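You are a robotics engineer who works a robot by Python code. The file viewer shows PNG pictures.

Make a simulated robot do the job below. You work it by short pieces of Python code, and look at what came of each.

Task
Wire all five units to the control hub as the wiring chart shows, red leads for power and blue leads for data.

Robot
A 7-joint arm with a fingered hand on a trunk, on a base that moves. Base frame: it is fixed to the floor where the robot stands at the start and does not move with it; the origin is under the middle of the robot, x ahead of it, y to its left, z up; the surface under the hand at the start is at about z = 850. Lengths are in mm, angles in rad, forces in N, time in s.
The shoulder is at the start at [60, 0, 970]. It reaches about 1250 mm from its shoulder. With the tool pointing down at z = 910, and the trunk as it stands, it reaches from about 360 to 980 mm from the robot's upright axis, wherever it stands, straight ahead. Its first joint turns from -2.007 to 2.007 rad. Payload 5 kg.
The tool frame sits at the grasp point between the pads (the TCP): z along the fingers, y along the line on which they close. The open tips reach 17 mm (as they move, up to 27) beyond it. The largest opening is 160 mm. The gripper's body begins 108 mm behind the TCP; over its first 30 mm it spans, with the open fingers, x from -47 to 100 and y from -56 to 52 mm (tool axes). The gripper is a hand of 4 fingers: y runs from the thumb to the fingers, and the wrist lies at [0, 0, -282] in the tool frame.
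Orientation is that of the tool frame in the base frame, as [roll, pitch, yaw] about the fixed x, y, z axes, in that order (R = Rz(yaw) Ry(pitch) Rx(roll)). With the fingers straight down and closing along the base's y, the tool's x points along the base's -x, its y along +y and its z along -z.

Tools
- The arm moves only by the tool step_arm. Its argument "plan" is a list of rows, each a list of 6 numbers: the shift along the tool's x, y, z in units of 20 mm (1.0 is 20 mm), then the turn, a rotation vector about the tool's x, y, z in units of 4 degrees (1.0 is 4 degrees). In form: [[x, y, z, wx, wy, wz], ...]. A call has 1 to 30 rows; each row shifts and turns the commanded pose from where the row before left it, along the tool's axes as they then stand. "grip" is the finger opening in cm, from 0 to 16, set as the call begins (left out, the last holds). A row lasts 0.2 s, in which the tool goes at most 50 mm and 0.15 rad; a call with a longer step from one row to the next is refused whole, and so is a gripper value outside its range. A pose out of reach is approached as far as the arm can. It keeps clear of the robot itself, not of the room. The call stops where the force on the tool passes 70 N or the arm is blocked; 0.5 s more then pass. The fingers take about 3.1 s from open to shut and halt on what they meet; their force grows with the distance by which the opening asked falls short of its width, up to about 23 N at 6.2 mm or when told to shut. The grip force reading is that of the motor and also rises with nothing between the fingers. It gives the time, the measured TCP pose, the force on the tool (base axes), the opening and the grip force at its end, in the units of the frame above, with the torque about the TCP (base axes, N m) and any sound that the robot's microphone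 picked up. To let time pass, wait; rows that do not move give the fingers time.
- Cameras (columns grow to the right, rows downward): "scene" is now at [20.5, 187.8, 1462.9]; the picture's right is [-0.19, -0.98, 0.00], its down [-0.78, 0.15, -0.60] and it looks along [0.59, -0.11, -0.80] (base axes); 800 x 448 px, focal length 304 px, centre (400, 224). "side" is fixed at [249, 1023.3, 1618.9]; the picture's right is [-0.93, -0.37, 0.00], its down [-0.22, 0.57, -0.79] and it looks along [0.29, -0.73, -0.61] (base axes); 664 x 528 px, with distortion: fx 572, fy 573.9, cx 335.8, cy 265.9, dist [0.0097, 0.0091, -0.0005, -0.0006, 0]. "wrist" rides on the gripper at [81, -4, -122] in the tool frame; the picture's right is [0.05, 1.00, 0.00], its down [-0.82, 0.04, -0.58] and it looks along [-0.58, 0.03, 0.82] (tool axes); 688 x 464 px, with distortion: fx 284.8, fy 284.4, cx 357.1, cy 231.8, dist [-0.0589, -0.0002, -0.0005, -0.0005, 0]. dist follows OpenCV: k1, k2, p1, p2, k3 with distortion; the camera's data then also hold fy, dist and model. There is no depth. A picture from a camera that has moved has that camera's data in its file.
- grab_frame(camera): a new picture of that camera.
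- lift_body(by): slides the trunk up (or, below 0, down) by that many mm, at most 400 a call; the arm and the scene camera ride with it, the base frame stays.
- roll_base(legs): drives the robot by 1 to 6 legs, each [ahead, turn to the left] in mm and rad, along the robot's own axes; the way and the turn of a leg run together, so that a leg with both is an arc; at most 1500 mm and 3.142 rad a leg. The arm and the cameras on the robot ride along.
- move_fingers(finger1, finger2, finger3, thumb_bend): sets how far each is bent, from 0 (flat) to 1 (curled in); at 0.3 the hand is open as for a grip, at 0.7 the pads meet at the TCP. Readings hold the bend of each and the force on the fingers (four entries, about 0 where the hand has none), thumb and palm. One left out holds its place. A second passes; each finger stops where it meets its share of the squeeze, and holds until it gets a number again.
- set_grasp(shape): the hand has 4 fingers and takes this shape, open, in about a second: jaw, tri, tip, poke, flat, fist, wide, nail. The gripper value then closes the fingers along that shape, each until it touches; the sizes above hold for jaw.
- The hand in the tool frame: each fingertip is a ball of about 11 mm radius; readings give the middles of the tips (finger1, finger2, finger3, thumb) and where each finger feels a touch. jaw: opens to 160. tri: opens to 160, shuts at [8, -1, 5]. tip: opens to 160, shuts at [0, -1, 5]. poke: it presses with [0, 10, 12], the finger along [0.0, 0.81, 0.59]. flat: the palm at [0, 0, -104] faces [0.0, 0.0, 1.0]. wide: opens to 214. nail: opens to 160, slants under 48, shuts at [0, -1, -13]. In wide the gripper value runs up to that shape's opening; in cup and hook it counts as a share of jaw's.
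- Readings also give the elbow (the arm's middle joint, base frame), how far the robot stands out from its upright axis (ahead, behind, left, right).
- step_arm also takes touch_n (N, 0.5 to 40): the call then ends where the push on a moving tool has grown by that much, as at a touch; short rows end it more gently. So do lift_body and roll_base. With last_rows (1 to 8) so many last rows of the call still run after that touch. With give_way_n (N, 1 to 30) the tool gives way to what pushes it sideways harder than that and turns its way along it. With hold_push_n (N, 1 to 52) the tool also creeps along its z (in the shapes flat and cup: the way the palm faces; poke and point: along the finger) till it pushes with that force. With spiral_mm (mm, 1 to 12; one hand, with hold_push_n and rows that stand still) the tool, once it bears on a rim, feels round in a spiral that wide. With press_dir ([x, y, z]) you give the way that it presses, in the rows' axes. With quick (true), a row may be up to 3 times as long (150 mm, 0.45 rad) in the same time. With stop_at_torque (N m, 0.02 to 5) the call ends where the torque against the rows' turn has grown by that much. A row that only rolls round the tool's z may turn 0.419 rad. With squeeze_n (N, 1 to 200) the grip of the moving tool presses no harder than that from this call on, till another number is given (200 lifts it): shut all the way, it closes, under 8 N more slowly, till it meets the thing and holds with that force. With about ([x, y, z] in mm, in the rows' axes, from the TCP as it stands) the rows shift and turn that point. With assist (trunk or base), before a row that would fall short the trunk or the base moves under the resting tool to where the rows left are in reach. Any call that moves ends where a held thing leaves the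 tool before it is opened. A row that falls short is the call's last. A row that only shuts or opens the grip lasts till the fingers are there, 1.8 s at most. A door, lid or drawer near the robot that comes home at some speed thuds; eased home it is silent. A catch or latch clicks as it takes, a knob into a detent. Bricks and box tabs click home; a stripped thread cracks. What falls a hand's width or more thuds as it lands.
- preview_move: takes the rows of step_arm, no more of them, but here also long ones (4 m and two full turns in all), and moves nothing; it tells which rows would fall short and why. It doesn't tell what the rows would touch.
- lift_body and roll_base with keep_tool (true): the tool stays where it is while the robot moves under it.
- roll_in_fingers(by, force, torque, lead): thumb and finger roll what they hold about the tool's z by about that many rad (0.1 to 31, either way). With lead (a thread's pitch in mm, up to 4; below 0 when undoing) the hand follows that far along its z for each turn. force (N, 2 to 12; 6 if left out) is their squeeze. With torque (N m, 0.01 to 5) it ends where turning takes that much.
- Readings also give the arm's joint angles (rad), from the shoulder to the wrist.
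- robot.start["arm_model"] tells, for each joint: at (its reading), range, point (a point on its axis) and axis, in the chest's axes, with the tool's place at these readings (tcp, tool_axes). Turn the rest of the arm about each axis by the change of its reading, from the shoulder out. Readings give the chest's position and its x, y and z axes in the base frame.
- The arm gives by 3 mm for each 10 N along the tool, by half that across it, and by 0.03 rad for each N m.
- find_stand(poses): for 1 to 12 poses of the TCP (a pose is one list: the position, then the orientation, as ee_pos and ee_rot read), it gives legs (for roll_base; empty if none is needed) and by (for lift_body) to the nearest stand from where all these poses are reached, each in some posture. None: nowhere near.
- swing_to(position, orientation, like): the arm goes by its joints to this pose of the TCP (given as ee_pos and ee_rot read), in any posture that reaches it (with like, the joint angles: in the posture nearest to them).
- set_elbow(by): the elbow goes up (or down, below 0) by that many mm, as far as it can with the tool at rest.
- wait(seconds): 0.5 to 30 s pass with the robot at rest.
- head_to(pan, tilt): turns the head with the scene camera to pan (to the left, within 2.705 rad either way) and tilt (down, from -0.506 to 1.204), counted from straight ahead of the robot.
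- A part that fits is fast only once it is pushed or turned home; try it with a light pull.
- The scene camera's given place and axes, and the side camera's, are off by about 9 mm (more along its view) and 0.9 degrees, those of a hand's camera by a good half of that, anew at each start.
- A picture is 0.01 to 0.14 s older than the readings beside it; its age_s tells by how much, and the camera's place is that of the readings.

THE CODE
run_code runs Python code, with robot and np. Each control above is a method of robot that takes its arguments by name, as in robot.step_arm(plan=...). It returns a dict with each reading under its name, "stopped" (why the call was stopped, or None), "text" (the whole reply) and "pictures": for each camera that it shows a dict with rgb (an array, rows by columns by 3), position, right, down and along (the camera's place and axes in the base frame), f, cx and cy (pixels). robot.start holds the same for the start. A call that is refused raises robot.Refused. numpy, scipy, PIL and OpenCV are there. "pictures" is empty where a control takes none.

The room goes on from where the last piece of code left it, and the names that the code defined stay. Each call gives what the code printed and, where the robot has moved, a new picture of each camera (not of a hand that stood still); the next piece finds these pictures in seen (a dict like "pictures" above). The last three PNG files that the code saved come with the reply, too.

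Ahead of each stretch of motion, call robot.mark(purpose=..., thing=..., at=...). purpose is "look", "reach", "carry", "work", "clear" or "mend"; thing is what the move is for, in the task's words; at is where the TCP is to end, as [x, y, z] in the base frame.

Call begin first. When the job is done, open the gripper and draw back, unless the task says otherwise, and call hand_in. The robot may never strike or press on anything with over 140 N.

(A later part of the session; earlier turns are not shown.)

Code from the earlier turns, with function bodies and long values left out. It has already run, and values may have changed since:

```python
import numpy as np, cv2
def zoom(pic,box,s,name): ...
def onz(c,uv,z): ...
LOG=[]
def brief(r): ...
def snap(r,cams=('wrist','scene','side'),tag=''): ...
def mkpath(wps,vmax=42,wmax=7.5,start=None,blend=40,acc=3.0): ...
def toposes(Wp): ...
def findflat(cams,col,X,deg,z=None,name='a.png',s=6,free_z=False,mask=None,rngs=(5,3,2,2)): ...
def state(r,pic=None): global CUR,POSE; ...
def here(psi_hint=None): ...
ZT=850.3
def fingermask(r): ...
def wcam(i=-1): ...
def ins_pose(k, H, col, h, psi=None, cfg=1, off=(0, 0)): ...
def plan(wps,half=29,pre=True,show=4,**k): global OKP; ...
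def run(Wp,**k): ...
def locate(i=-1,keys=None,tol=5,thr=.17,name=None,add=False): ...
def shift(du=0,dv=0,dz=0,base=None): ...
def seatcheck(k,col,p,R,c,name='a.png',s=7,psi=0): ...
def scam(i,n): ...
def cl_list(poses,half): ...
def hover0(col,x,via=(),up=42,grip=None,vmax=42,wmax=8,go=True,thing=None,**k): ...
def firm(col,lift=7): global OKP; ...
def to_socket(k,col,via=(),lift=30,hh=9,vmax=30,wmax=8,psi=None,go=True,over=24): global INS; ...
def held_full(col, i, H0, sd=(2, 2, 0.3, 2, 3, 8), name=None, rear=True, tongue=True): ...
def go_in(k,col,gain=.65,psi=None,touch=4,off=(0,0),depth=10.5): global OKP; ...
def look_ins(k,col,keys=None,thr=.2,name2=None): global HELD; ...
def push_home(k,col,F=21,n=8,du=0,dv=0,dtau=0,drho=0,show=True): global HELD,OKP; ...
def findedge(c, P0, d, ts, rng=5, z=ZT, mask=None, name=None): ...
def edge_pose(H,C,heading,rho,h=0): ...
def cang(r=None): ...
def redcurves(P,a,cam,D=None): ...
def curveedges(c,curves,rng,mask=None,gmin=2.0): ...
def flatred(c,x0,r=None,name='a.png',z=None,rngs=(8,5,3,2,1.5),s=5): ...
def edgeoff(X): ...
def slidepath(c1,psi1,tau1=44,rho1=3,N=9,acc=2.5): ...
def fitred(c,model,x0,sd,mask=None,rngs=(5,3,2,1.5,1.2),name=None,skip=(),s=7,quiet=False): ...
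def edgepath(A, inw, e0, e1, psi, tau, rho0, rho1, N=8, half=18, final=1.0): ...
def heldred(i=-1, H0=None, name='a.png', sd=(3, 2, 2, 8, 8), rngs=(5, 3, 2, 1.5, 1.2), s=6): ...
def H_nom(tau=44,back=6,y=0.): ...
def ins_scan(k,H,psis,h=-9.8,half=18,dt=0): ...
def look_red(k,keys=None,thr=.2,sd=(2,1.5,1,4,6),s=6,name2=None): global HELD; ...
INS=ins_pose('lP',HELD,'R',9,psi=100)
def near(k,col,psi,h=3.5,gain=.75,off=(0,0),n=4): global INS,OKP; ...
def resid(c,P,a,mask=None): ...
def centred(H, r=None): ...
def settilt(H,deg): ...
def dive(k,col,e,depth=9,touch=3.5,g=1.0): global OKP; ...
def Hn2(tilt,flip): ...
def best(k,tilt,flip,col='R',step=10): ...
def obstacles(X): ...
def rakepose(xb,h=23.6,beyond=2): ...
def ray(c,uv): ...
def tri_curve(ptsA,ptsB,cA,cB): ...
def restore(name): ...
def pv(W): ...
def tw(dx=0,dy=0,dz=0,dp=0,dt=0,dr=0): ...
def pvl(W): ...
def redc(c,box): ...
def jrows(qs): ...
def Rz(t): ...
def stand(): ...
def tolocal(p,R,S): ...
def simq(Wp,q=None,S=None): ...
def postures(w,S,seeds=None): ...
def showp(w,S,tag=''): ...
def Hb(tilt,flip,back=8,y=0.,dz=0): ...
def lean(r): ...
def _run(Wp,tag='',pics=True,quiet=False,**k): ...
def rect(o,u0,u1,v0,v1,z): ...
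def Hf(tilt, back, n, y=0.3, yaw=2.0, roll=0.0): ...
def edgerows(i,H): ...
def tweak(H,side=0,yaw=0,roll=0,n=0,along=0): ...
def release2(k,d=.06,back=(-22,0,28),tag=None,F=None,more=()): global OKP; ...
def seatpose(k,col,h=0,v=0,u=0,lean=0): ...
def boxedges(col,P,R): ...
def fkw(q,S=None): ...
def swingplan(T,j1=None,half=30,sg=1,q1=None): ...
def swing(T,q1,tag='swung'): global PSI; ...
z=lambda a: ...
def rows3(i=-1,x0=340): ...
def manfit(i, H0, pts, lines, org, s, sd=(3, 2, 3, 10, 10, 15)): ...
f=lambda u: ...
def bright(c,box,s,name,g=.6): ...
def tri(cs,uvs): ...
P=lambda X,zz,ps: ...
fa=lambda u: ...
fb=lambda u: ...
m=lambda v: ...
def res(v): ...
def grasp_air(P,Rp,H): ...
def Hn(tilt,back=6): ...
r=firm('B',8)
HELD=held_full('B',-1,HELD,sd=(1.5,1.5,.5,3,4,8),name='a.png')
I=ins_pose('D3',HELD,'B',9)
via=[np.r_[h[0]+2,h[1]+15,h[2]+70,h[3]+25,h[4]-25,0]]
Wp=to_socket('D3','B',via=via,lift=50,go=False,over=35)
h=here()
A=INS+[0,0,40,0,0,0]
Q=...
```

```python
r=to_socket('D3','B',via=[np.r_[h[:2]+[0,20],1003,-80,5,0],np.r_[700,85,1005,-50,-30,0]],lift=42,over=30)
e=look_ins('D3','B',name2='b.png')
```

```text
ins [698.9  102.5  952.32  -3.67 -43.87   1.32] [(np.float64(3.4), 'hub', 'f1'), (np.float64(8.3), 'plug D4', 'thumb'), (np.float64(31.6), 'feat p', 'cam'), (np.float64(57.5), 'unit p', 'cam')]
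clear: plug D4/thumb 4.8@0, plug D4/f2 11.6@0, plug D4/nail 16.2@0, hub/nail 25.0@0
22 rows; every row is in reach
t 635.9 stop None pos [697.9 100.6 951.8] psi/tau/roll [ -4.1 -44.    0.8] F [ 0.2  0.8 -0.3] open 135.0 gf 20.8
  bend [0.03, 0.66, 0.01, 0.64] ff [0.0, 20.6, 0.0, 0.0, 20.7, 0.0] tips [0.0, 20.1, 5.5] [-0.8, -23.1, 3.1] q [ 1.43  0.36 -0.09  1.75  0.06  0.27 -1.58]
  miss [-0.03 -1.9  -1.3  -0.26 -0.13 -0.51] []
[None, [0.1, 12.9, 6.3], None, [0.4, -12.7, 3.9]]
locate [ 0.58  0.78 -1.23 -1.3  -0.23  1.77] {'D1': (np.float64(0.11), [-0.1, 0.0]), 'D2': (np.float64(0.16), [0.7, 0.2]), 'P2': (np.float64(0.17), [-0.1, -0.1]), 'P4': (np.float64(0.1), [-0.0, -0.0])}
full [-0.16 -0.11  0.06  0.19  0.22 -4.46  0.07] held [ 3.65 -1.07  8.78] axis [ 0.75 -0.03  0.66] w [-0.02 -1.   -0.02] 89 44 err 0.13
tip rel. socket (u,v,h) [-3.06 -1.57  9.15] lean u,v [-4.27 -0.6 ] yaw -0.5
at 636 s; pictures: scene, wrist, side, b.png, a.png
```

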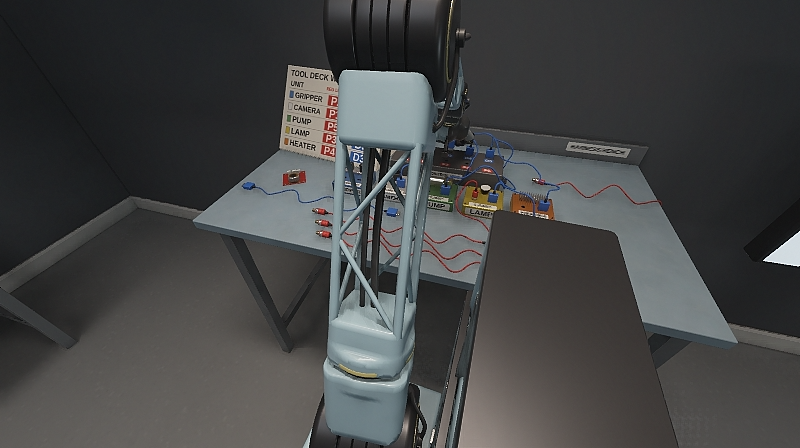

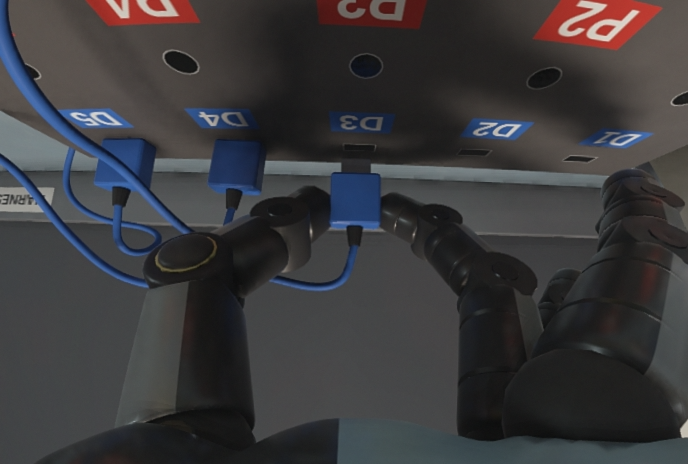

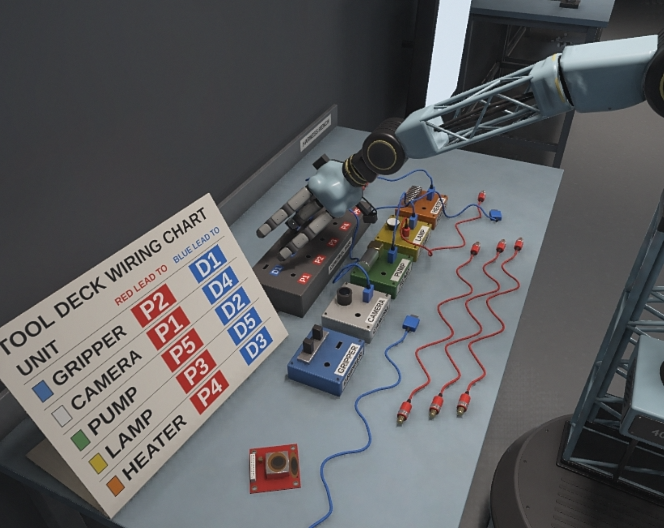

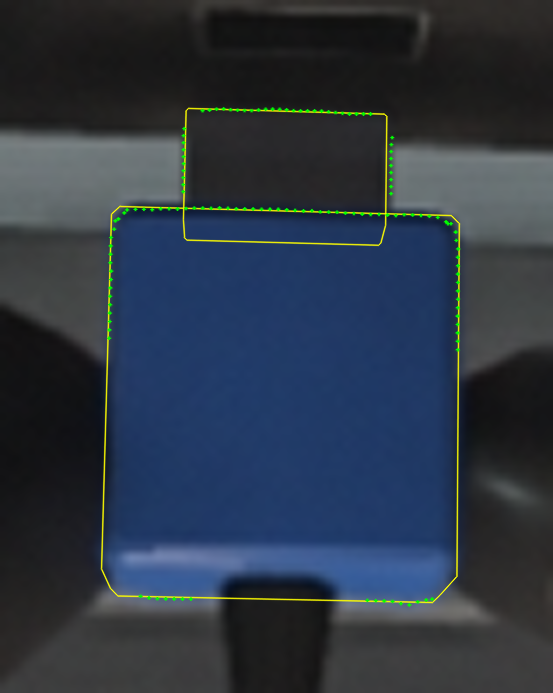

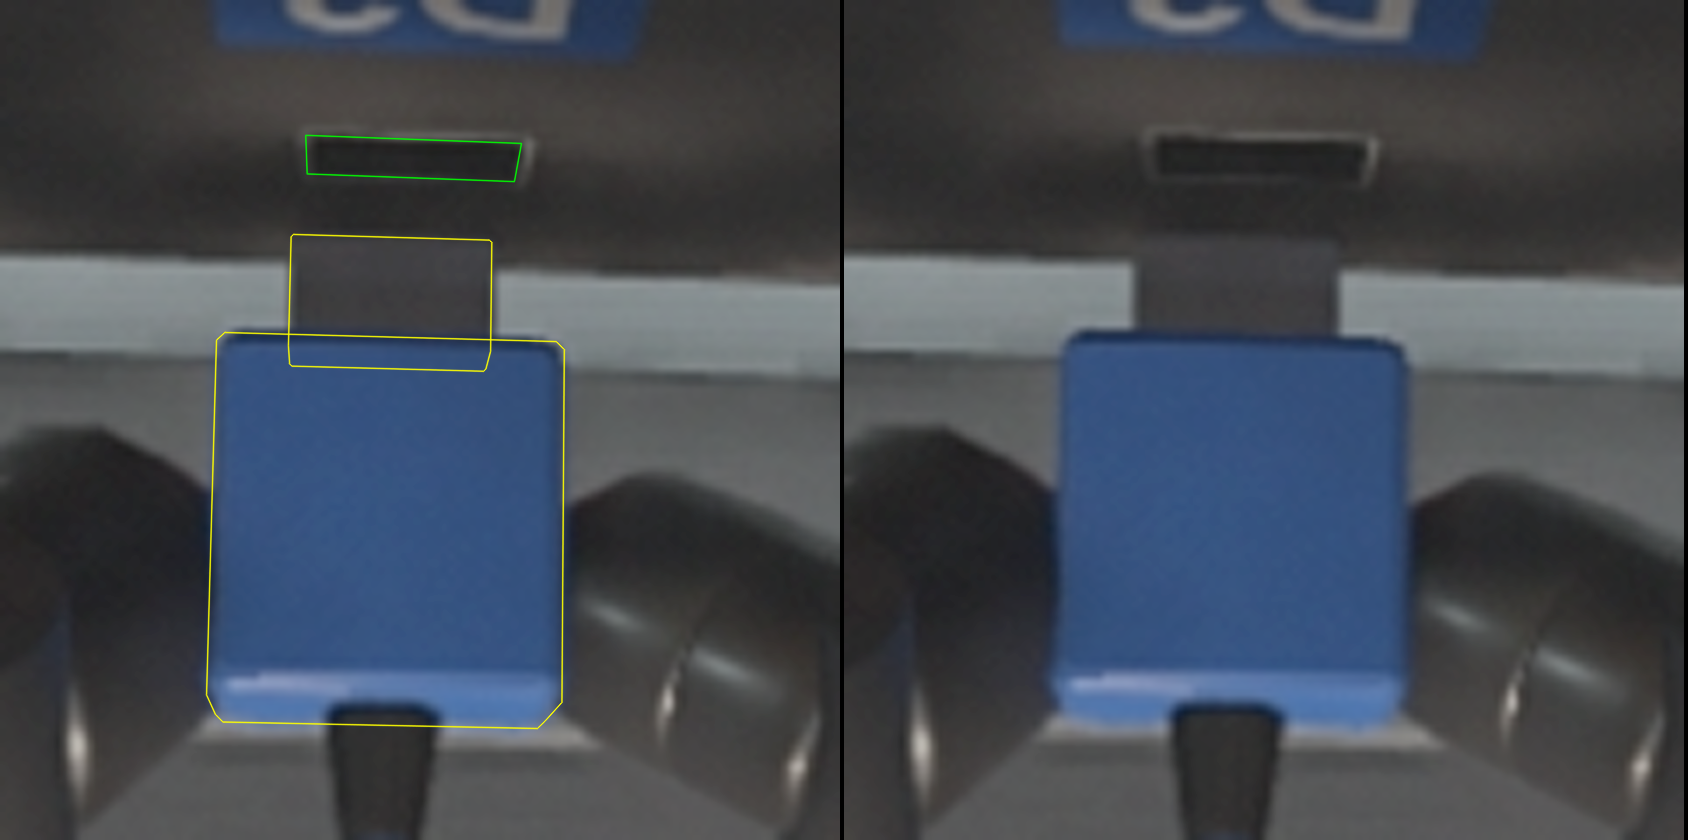

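```python
HELD=settilt(HELD,42.5)
e=go_in('D3','B')
```

```text
correction [ 0.5  0.7 -0.2  0.6 -3.4  0.6] [(np.float64(0.6), 'hub', 'f1'), (np.float64(7.9), 'plug D4', 'thumb'), (np.float64(21.0), 'feat p', 'cam')]
t 638.5 stop stopped in row 10: the force on the tool changed by as much as was asked; the commanded pose now lies on the row's line, as far along as the tool got pos [699.6 103.3 940.1] psi/tau/roll [ -3.1 -47.4   2. ] F [-0.4 -0.2  1.6] open 135.0 gf 21.7
  bend [0.03, 0.66, 0.01, 0.64] ff [0.0, 21.2, 0.1, 0.0, 21.3, 0.0] tips [0.0, 20.1, 5.5] [-0.8, -23.1, 3.1] q [ 1.5   0.36 -0.02  1.8   0.09  0.15 -1.62]
  miss [ 1.39 -0.04  6.44  0.1   0.12  0.38] []
locate [ 0.39  0.53 -0.7  -1.64  0.06 -0.33] {'D1': (np.float64(0.1), [-0.1, 0.1]), 'D2': (np.float64(0.17), [0.3, 0.2]), 'P2': (np.float64(0.18), [0.1, -0.4]), 'P4': (np.float64(0.12), [-0.0, 0.0])}
tip rel. socket (u,v,h) [ 0.78  0.63 -2.11] lean u,v [-0.02  0.37] yaw 0.1
if touching: u,v [-4.61  0.47] shift along ray -5.79
at 638 s; pictures: scene, wrist, side, a.png
```

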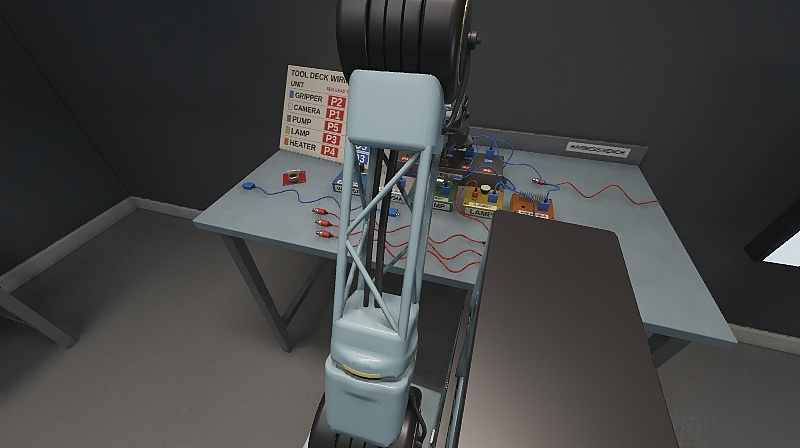

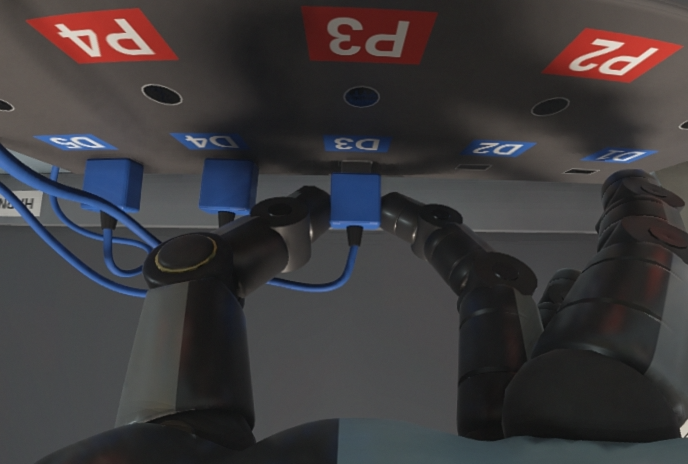

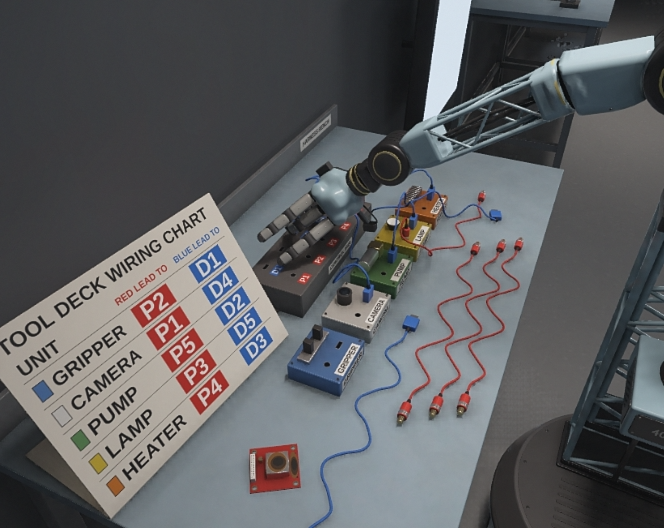

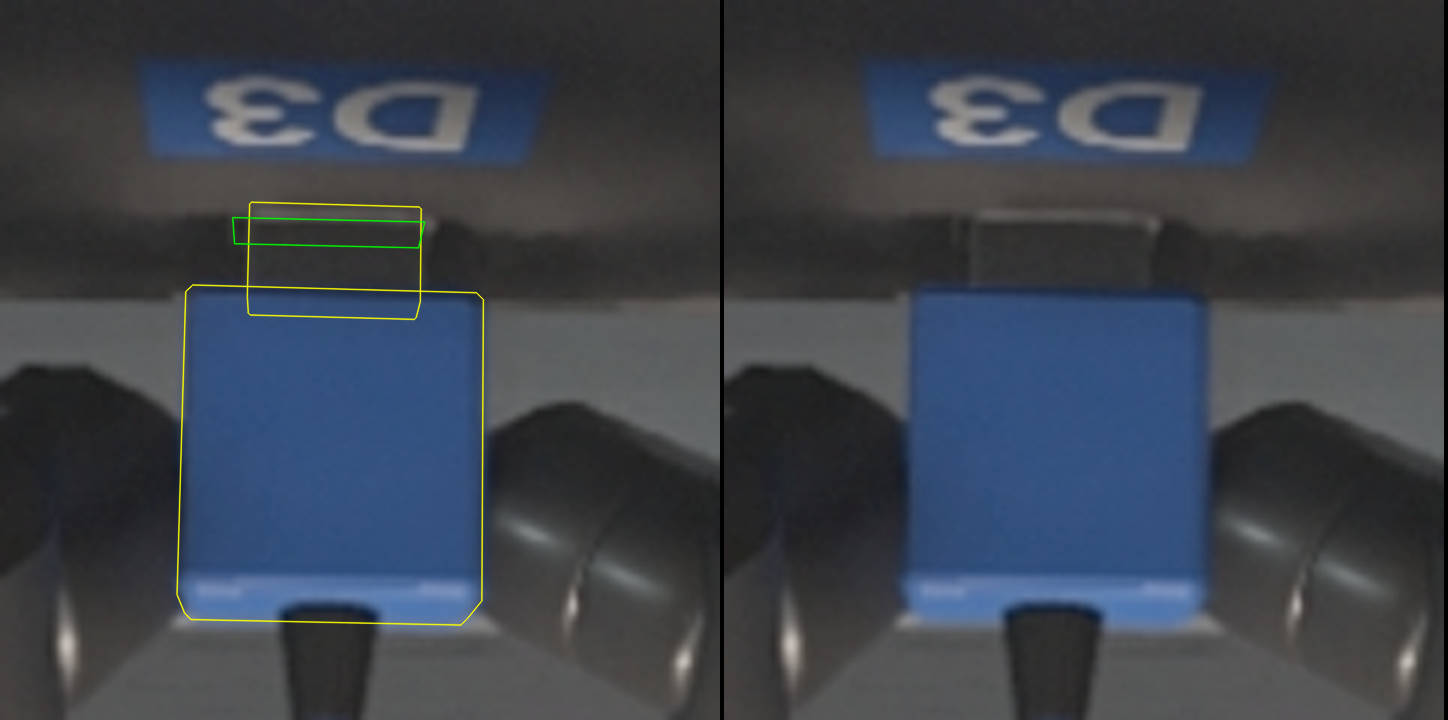

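```python
e=push_home('D3','B',F=10,n=6,du=-.5,dv=-.6,show=False)
if e[2]<-4: e=push_home('D3','B',F=21,n=7)
```

```text
t 640.0 stop None pos [698.6 102.6 937.6] psi/tau/roll [ -3.3 -47.6   1.9] F [ 0.74 -0.79  7.21] open 134.9 gf 23.1
  bend [0.03, 0.66, 0.01, 0.64] ff [0.1, 21.6, 0.1, 0.1, 23.4, 0.0] tips [0.0, 20.1, 5.5] [-0.8, -23.1, 3.1] q [ 1.5   0.36 -0.02  1.81  0.09  0.14 -1.62]
  miss [-1.81 -0.27 -2.   -0.   -0.26 -0.05] []
[1.1, -2.4, 8.6] [None, [0.1, 13.5, 6.2], None, [-0.5, -13.1, 4.8]] sank 2.5
locate [ 0.46 -0.37  0.39 -0.51  0.4   0.39] {'D1': (np.float64(0.11), [-0.0, 0.0]), 'D2': (np.float64(0.21), [0.1, 0.2]), 'P2': (np.float64(0.19), [-0.1, -0.1]), 'P4': (np.float64(0.11), [0.0, -0.0])}
tip rel. socket (u,v,h) [-0.29  0.6  -5.09] lean u,v [0.26 0.34] yaw 0.1
t 641.6 stop None pos [698.5 103.3 931.9] psi/tau/roll [ -3.  -48.2   1.7] F [ 2.77 -0.83 15.13] open 134.6 gf 24.5
  bend [0.03, 0.65, 0.01, 0.64] ff [0.0, 24.2, 0.1, 0.0, 23.9, 0.0] tips [0.0, 20.1, 5.5] [-0.3, -21.7, 3.3] q [ 1.5   0.37 -0.01  1.82  0.09  0.11 -1.62]
  miss [ 0.66 -0.42 -5.23  0.13 -0.44 -0.19] []
[4.4, -0.5, 20.7] [None, [0.3, 13.2, 6.1], None, [0.1, -12.9, 3.5]] sank 5.7
locate [-0.28  0.17 -0.95 -0.63  1.21  0.67] {'D1': (np.float64(0.12), [0.1, -0.0]), 'D2': (np.float64(0.22), [-0.1, 0.3]), 'P2': (np.float64(0.25), [-0.3, -0.0]), 'P4': (np.float64(0.09), [-0.0, -0.0])}
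tip rel. socket (u,v,h) [  0.49   0.44 -10.59] lean u,v [0.73 0.21] yaw 0.3
at 642 s; pictures: scene, wrist, side, a.png
```

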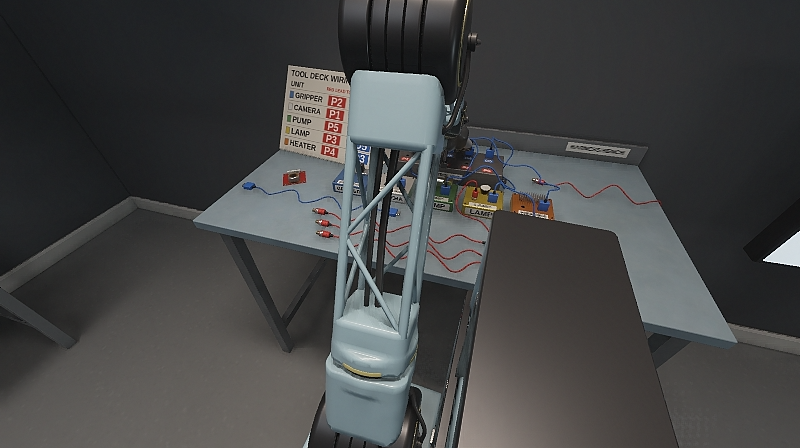

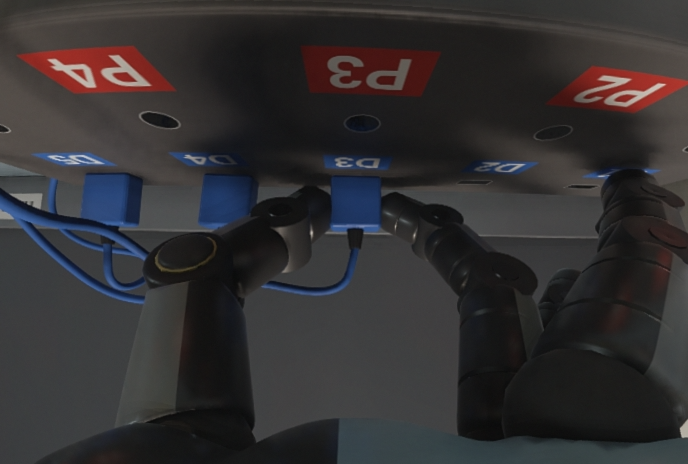

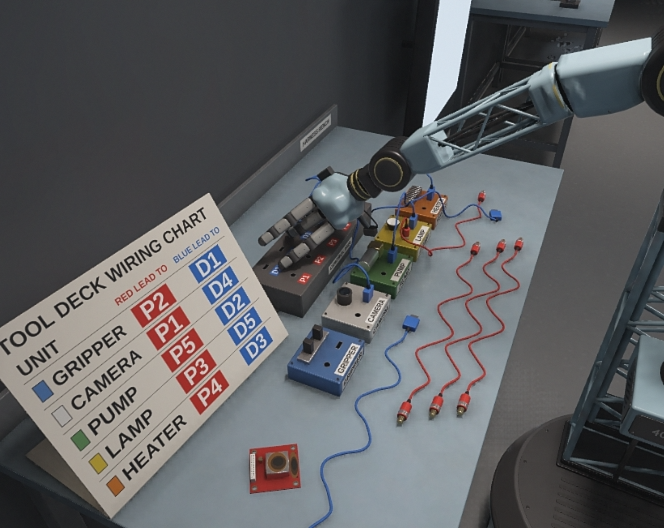

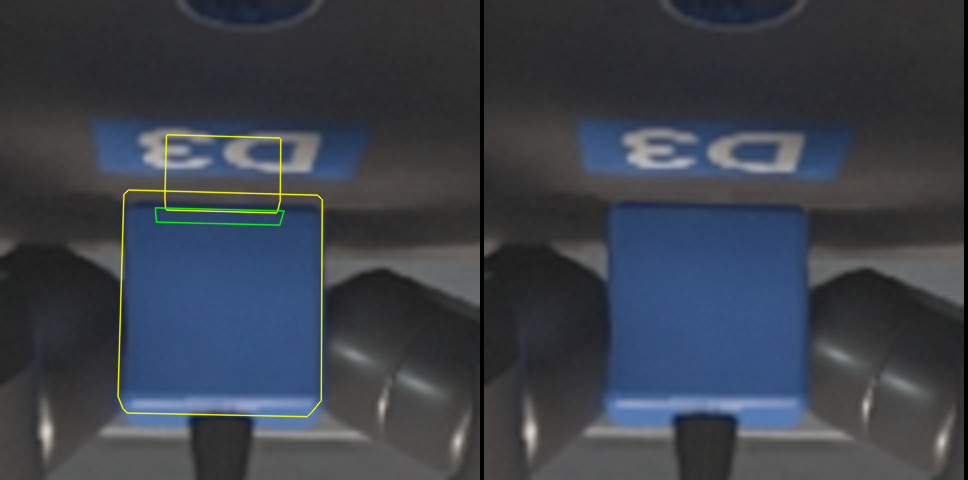

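```python
r=release2('D3',back=(-26,0,26))
p,R,c=locate(-1,None,thr=.25)
ims=[]
for k in('D3','D4','D5'): v=seatcheck(k,'B',p,R,c,name=None)
zoom(c,(0,60,460,340),3,'a.png')
```

```text
unloaded [7.2, -2.8, 7.2]
open [0.4, 30.6, 6.2] [-0.4, -36.1, 3.5] [0.3, 0.0, 0.1, 0.1, 0.1, 0.0] [0.8, -0.1, -0.2]
t 645.1 stop None pos [673.  105.4 957. ] psi/tau/roll [ -3.2 -47.8   1.6] F [1.7 0.3 0.9] open 154.4 gf 0.1
  bend [0.0, 0.6, 0.0, 0.57] ff [0.1, 0.1, 0.0, 0.0, 0.0, 0.0] tips [0.0, 31.0, 7.2] [0.4, -38.7, 4.7] q [ 1.48  0.3  -0.03  1.86  0.08  0.15 -1.61]
  miss [ 3.24 -1.63 -0.58 -0.09  0.03 -0.01] []
locate [-0.1   0.44 -1.32 -2.5   1.14  0.51] {'D1': (np.float64(0.12), [0.1, 0.1]), 'D2': (np.float64(0.11), [0.1, 0.2]), 'P1': (np.float64(0.12), [-0.0, -0.1]), 'P2': (np.float64(0.09), [-0.0, -0.0]), 'P3': (np.float64(0.15), [-0.0, 0.0]), 'P4': (np.float64(0.11), [-0.0, -0.1])}
seat D3 v,h,lean [ 0.34  0.11 -0.17] err 0.24
seat D4 v,h,lean [-0.35  0.58  2.05] err 0.43
seat D5 v,h,lean [-0.49  0.34 -0.32] err 0.32
at 645 s; pictures: scene, wrist, side, a.png
```

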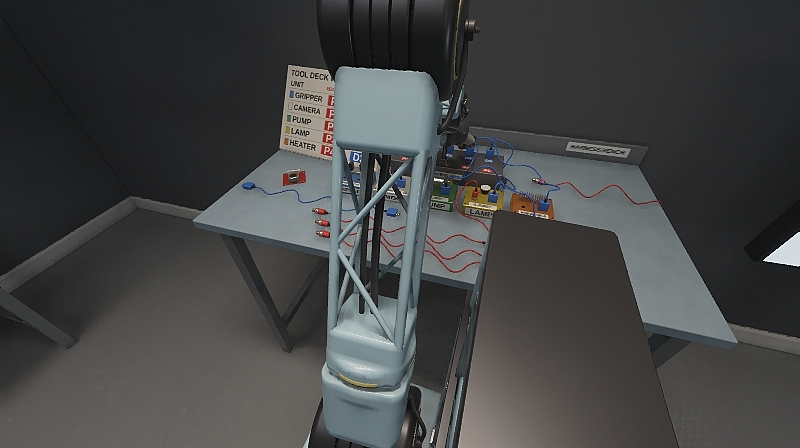

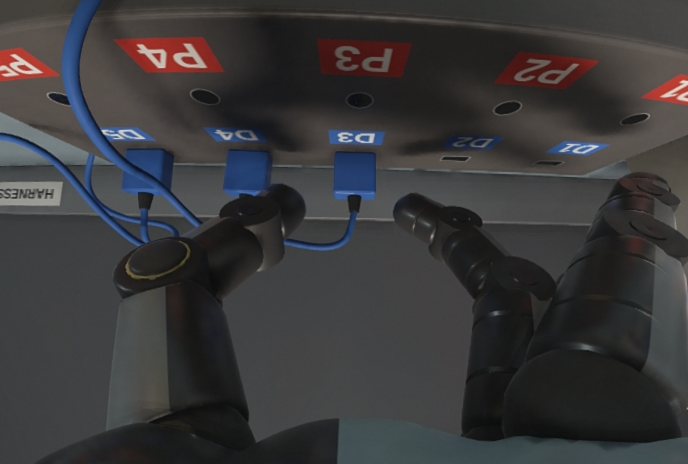

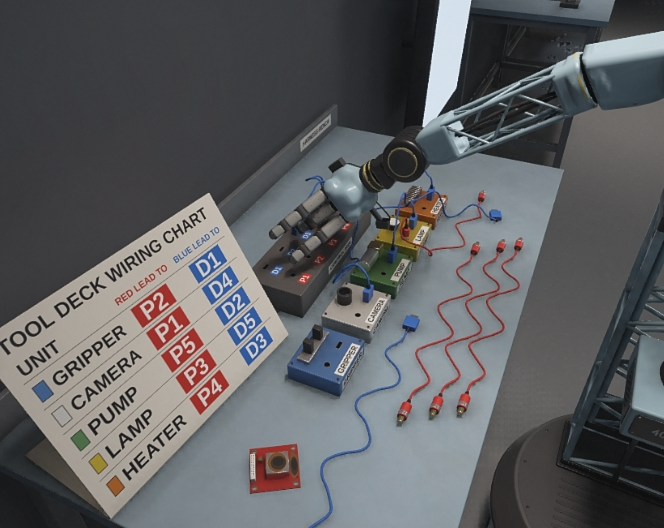

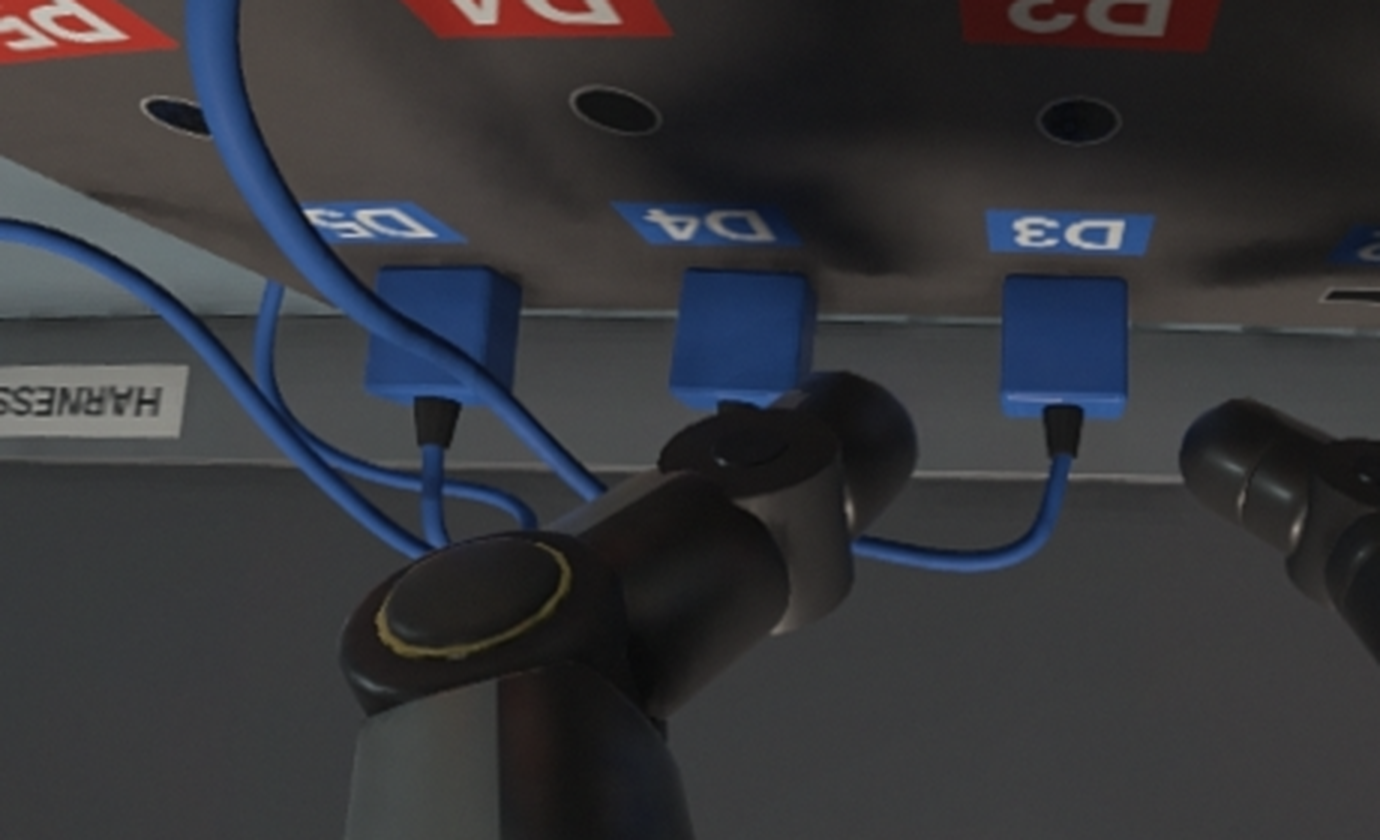

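```python
b=here()
Wp=plan([shift(-14,4,45,b),shift(-20,6,115,b)+[0,0,0,0,12,0]],30,vmax=30,blend=25)
robot.mark(purpose='clear',thing='blue lead of the heater',at=Wp[-1][:3].round().tolist())
r=run(Wp,tag='up',grip=3.8)
```

```text
clear: plug D3/thumb 16.0@0, plug D3/f2 16.8@0, plug D4/thumb 20.0@0, plug D3/nail 21.7@0
7 rows; every row is in reach
t 646.8 stop None pos [ 652.6  111.6 1070.8] psi/tau/roll [ -3.4 -35.6   1.7] F [0.7 0.1 0.8] open 36.8 gf 0.1
  bend [0.02, 0.61, 0.02, 0.61] ff [0.1, 0.1, 0.0, 0.1, 0.0, 0.0] tips [-0.4, 29.7, 6.0] [0.0, -31.9, 4.0] q [ 1.43  0.25 -0.08  1.58  0.04  0.7  -1.56]
  miss [-1.31 -0.63  0.82 -0.36 -0.    0.02] []
at 647 s; pictures: scene, wrist, side
```

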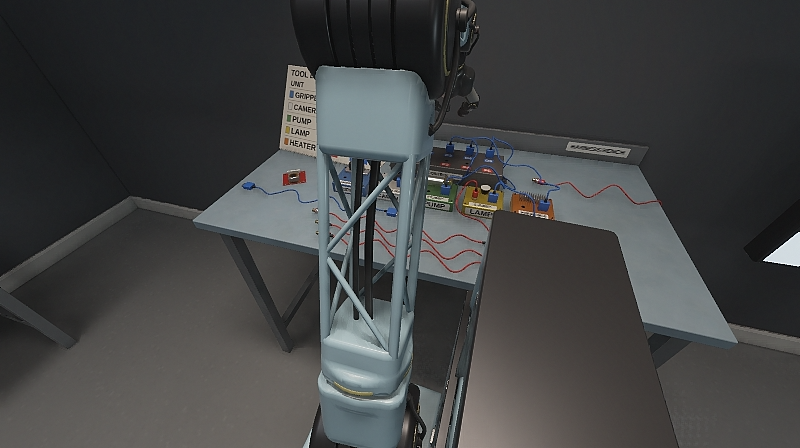

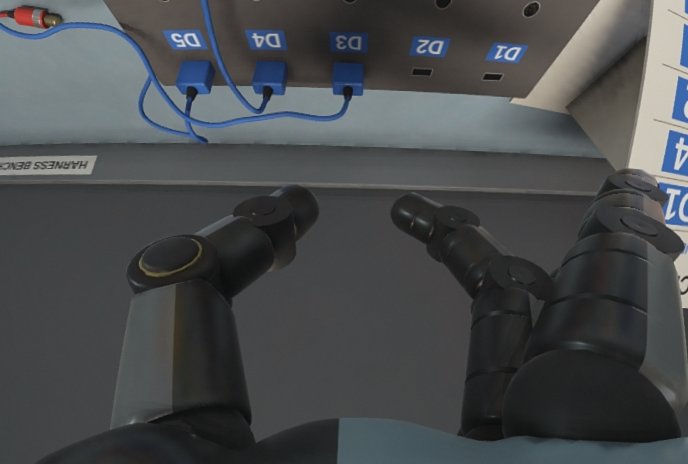

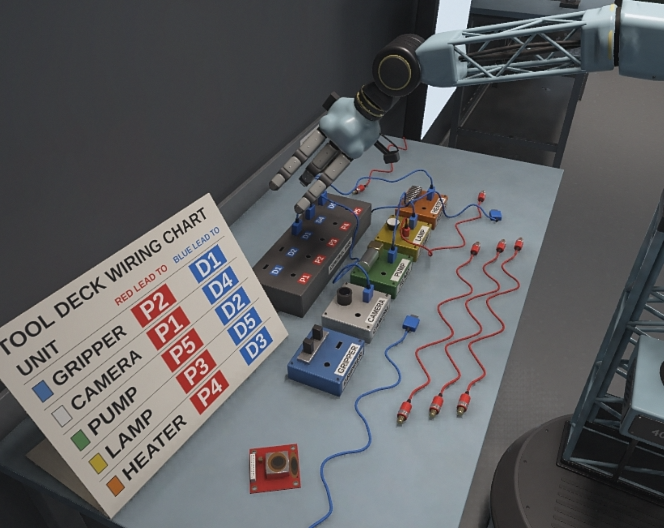

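```python
robot.mark(purpose='reach',thing="blue lead of the pump",at=[620,-215,1070])
r=state(robot.roll_base(legs=[[-330,0]]));brief(r);lean(r);print(r['robot x, y, heading'],here())
snap(r,tag='rolled')
zoom(LOG[-1]['side'],(380,150,560,290),7,'a.png')
```

```text
t 649.0 stop None pos [ 619.5 -224.3 1070.3] psi/tau/roll [ -3.9 -35.7   1.8] F [-0.1  0.9  0.6] open 36.8 gf 0.0
  bend [0.02, 0.61, 0.02, 0.61] ff [0.0, 0.0, 0.1, 0.0, 0.1, 0.0] tips [-0.4, 29.7, 6.0] [0.0, -31.9, 4.0] q [ 1.43  0.25 -0.08  1.58  0.04  0.7  -1.56]
[-170.5, -258.9, 1.464] [ 620.81 -224.97 1072.     -3.92  -35.64    1.76]
at 649 s; pictures: scene, wrist, side, a.png
```

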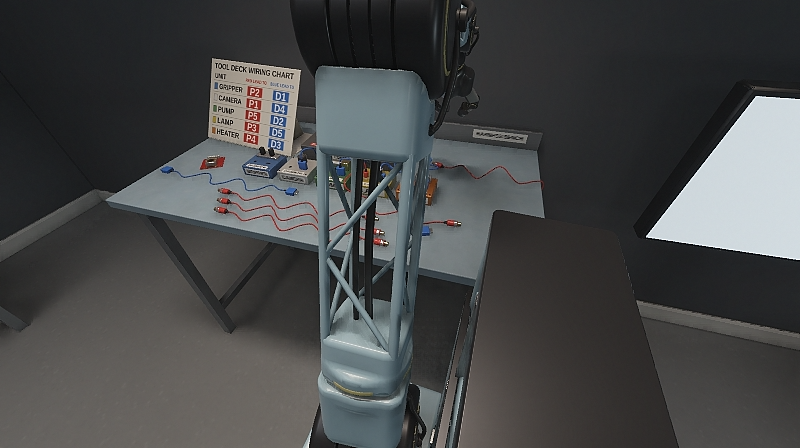

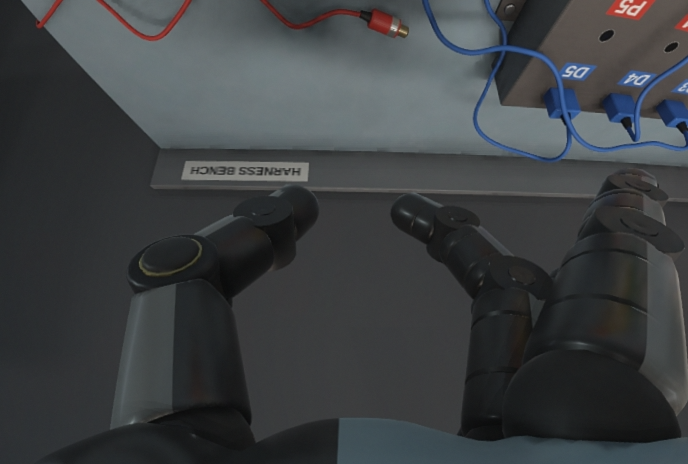

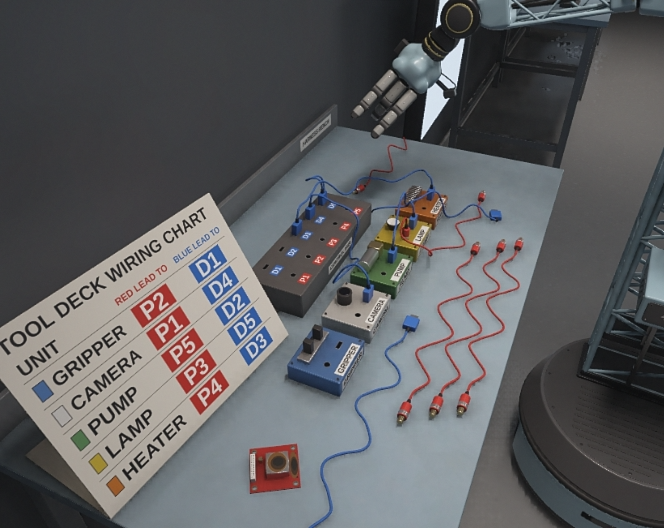

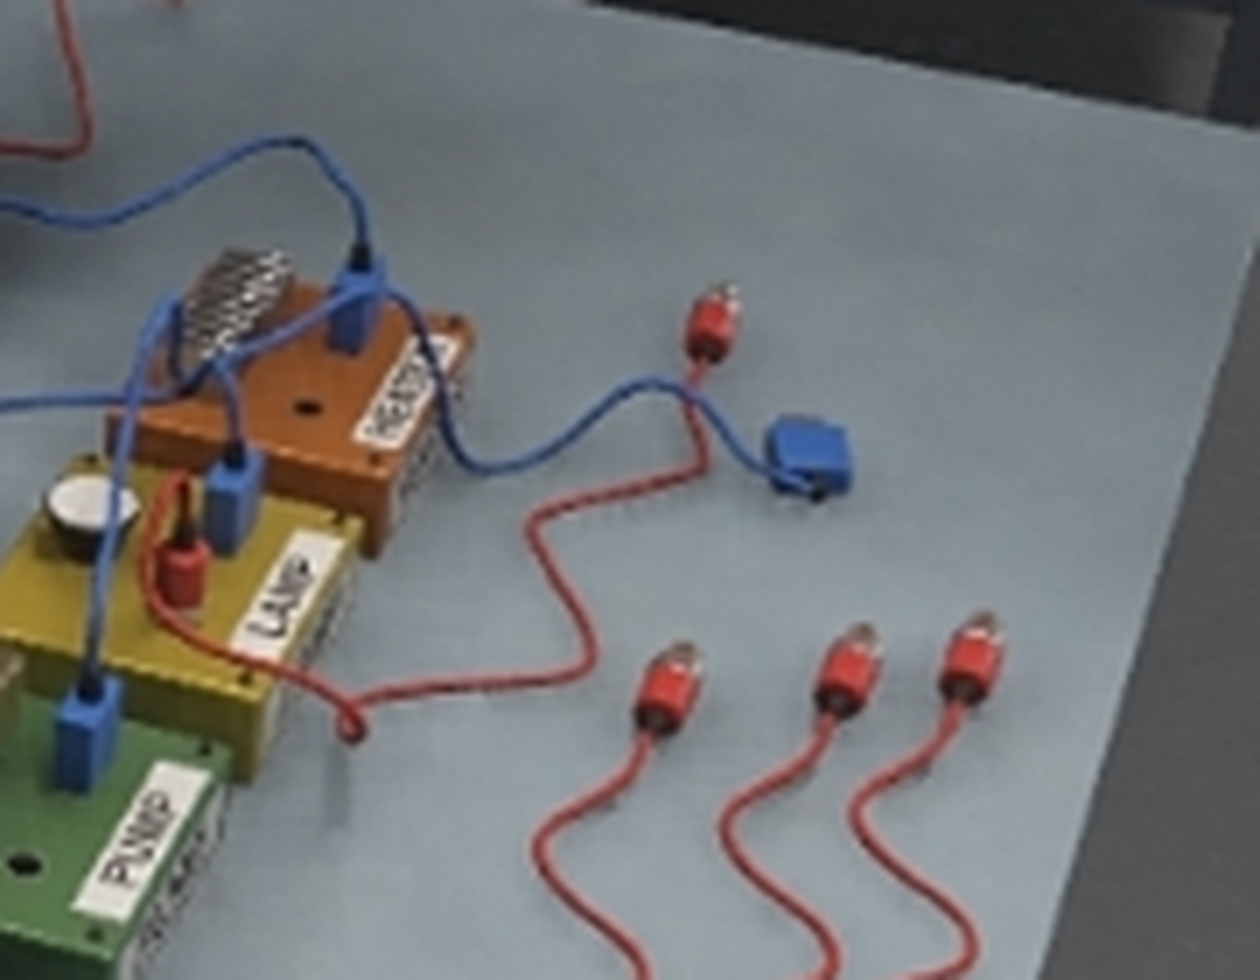

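```python
x0=np.array([318,-240,-65.])
cs=scam(-1,'side');x1=findflat([cs],'B',x0[:2],x0[2],name='b.png',s=14,rngs=(3,2,2))
Wp=hover0('B',x0,via=[np.r_[560,-235,1075,-60,-18,0],np.r_[340,-236,1050,-225,0,0]],up=62,go=False,psi_near=-247,back=6.5,wmax=13)
print(np.round(Wp[::3]))
```

```text
plug [ 324.08 -242.11  -63.7 ] err 0.07 [6]
grasp [ 314.29 -234.52  869.2  -247.      0.     -0.5 ] [(np.float64(0.7), 'table', 'nail'), (np.float64(56.3), 'unit h', 'thumb'), (np.float64(79.3), 'plug hD', 'thumb'), (np.float64(112.5), 'feat h', 'thumb')]
clear: table/nail 62.7@23, table/f2 63.6@23, table/thumb 64.7@23, table/f1 81.8@23
23 rows; every row is in reach
[[ 621. -225. 1072.   -4.  -36.    2.]
 [ 597. -229. 1073.  -26.  -29.    1.]
 [ 557. -235. 1074.  -62.  -18.    0.]
 [ 507. -235. 1069. -100.  -14.    0.]
 [ 457. -235. 1063. -138.  -10.    0.]
 [ 406. -236. 1058. -175.   -5.    0.]
 [ 356. -236. 1052. -213.   -1.   -0.]
 [ 317. -235.  967. -245.    0.   -0.]]
at 649 s; pictures: scene, wrist, side, b.png
```

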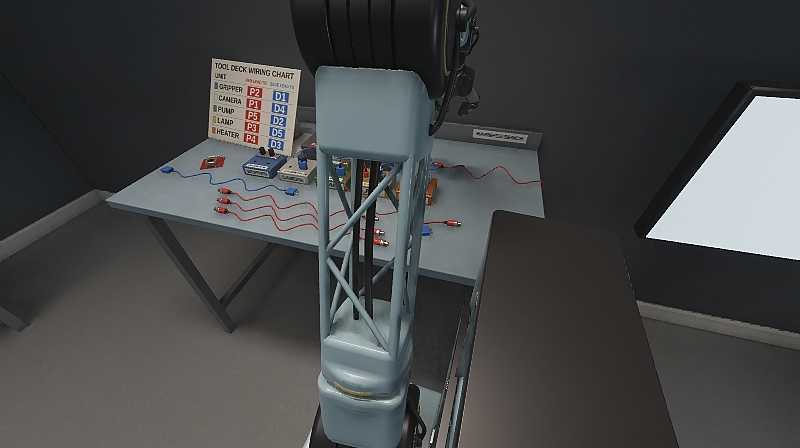

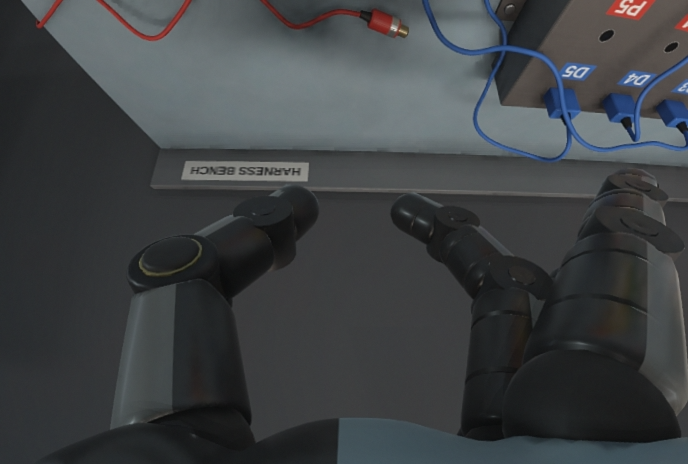

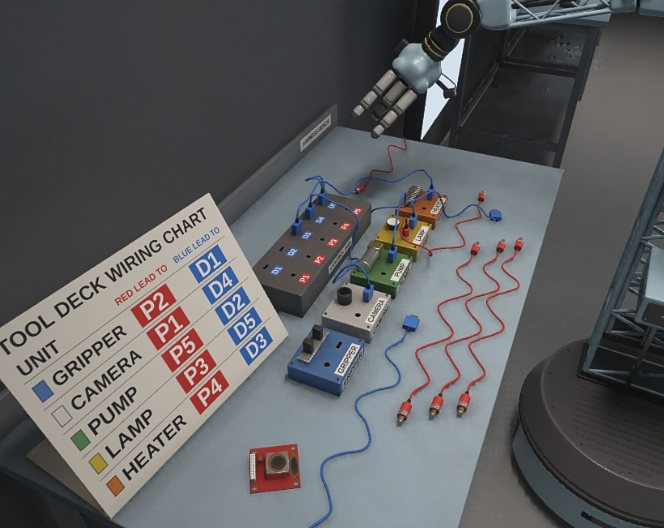

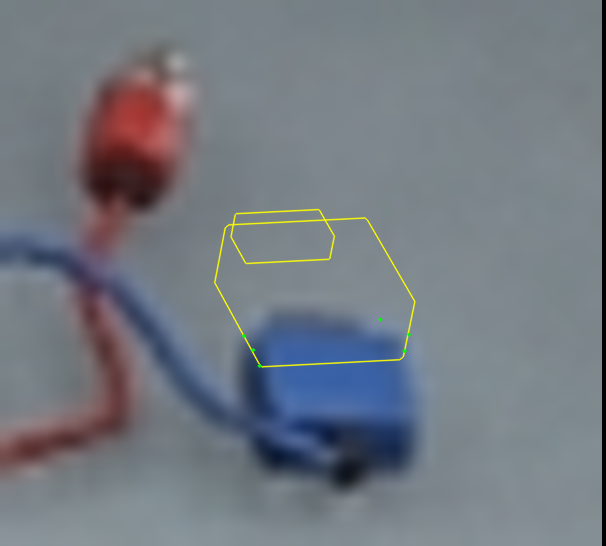

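```python
X=onz(cs,np.array([380+810/7,150+452/7]),ZT+6.3);print(X)
x1=findflat([cs],'B',X[:2],-72,name='b.png',s=14,rngs=(3,2,2))
ce=scam(-1,'scene');print(onz(ce,np.array([425.,231]),ZT+6.3))
zoom(ce,(400,205,480,255),10,'a.png')
```

```text
[ 314.82 -210.98  856.6 ]
plug [ 315.57 -208.68  -82.01] err 0.36 [34]
[ 316.07 -210.75  856.6 ]
at 649 s; pictures: b.png, a.png
```

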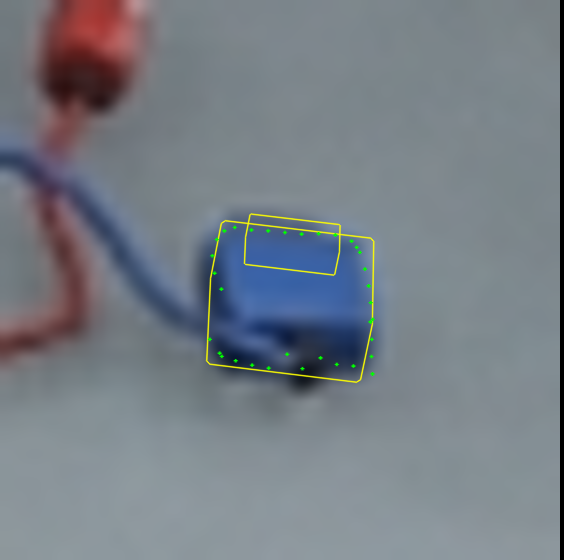

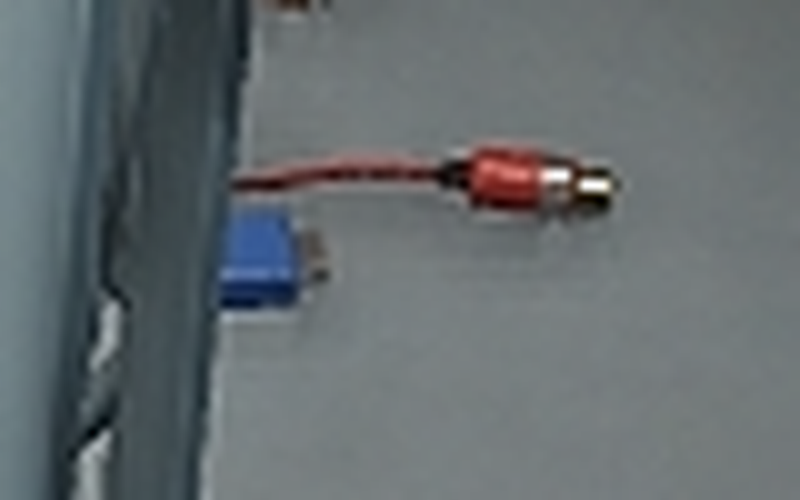

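```python
x0=np.array([316,-210,-76.])
r=hover0('B',x0,via=[np.r_[560,-225,1075,-60,-18,0],np.r_[340,-208,1050,-232,0,0]],up=62,psi_near=-247,back=6.5,wmax=13,thing='blue lead of the pump')
c=wcam(-1);x1=findflat([c],'B',x0[:2],x0[2],name='a.png',mask=fingermask(CUR),rngs=(10,6,3,2,2))
```

```text
grasp [ 313.41 -203.91  869.2  -258.      0.     -0.5 ] [(np.float64(0.7), 'table', 'nail'), (np.float64(54.5), 'unit h', 'thumb'), (np.float64(74.9), 'plug hD', 'thumb'), (np.float64(108.7), 'feat h', 'thumb')]
clear: table/nail 62.7@24, table/f2 63.6@24, table/thumb 64.7@24, table/f1 81.8@24
24 rows; every row is in reach
Traceback (most recent call last):
  File "code114", line 18, in hover0
    return run(Wp,tag='hover',**({} if grip is None else {'grip':grip}))
  File "code34", line 13, in run
    return _run(Wp,**k)
  File "code269", line 6, in _run
    r=_run0(Wp,tag=tag,pics=pics,quiet=quiet,**k);lean(r);return r
  File "code70", line 24, in _run
    r=state(robot.step_arm(plan=rows[i:i+30],**k));PSI=Wp[min(i+30,len(rows))][3]
            ~~~~~~~~~~~~~~^^^^^^^^^^^^^^^^^^^^^^^
Refused: row 3 steps farther than a row can; nothing moved
at 649 s; pictures: scene, wrist, side
```

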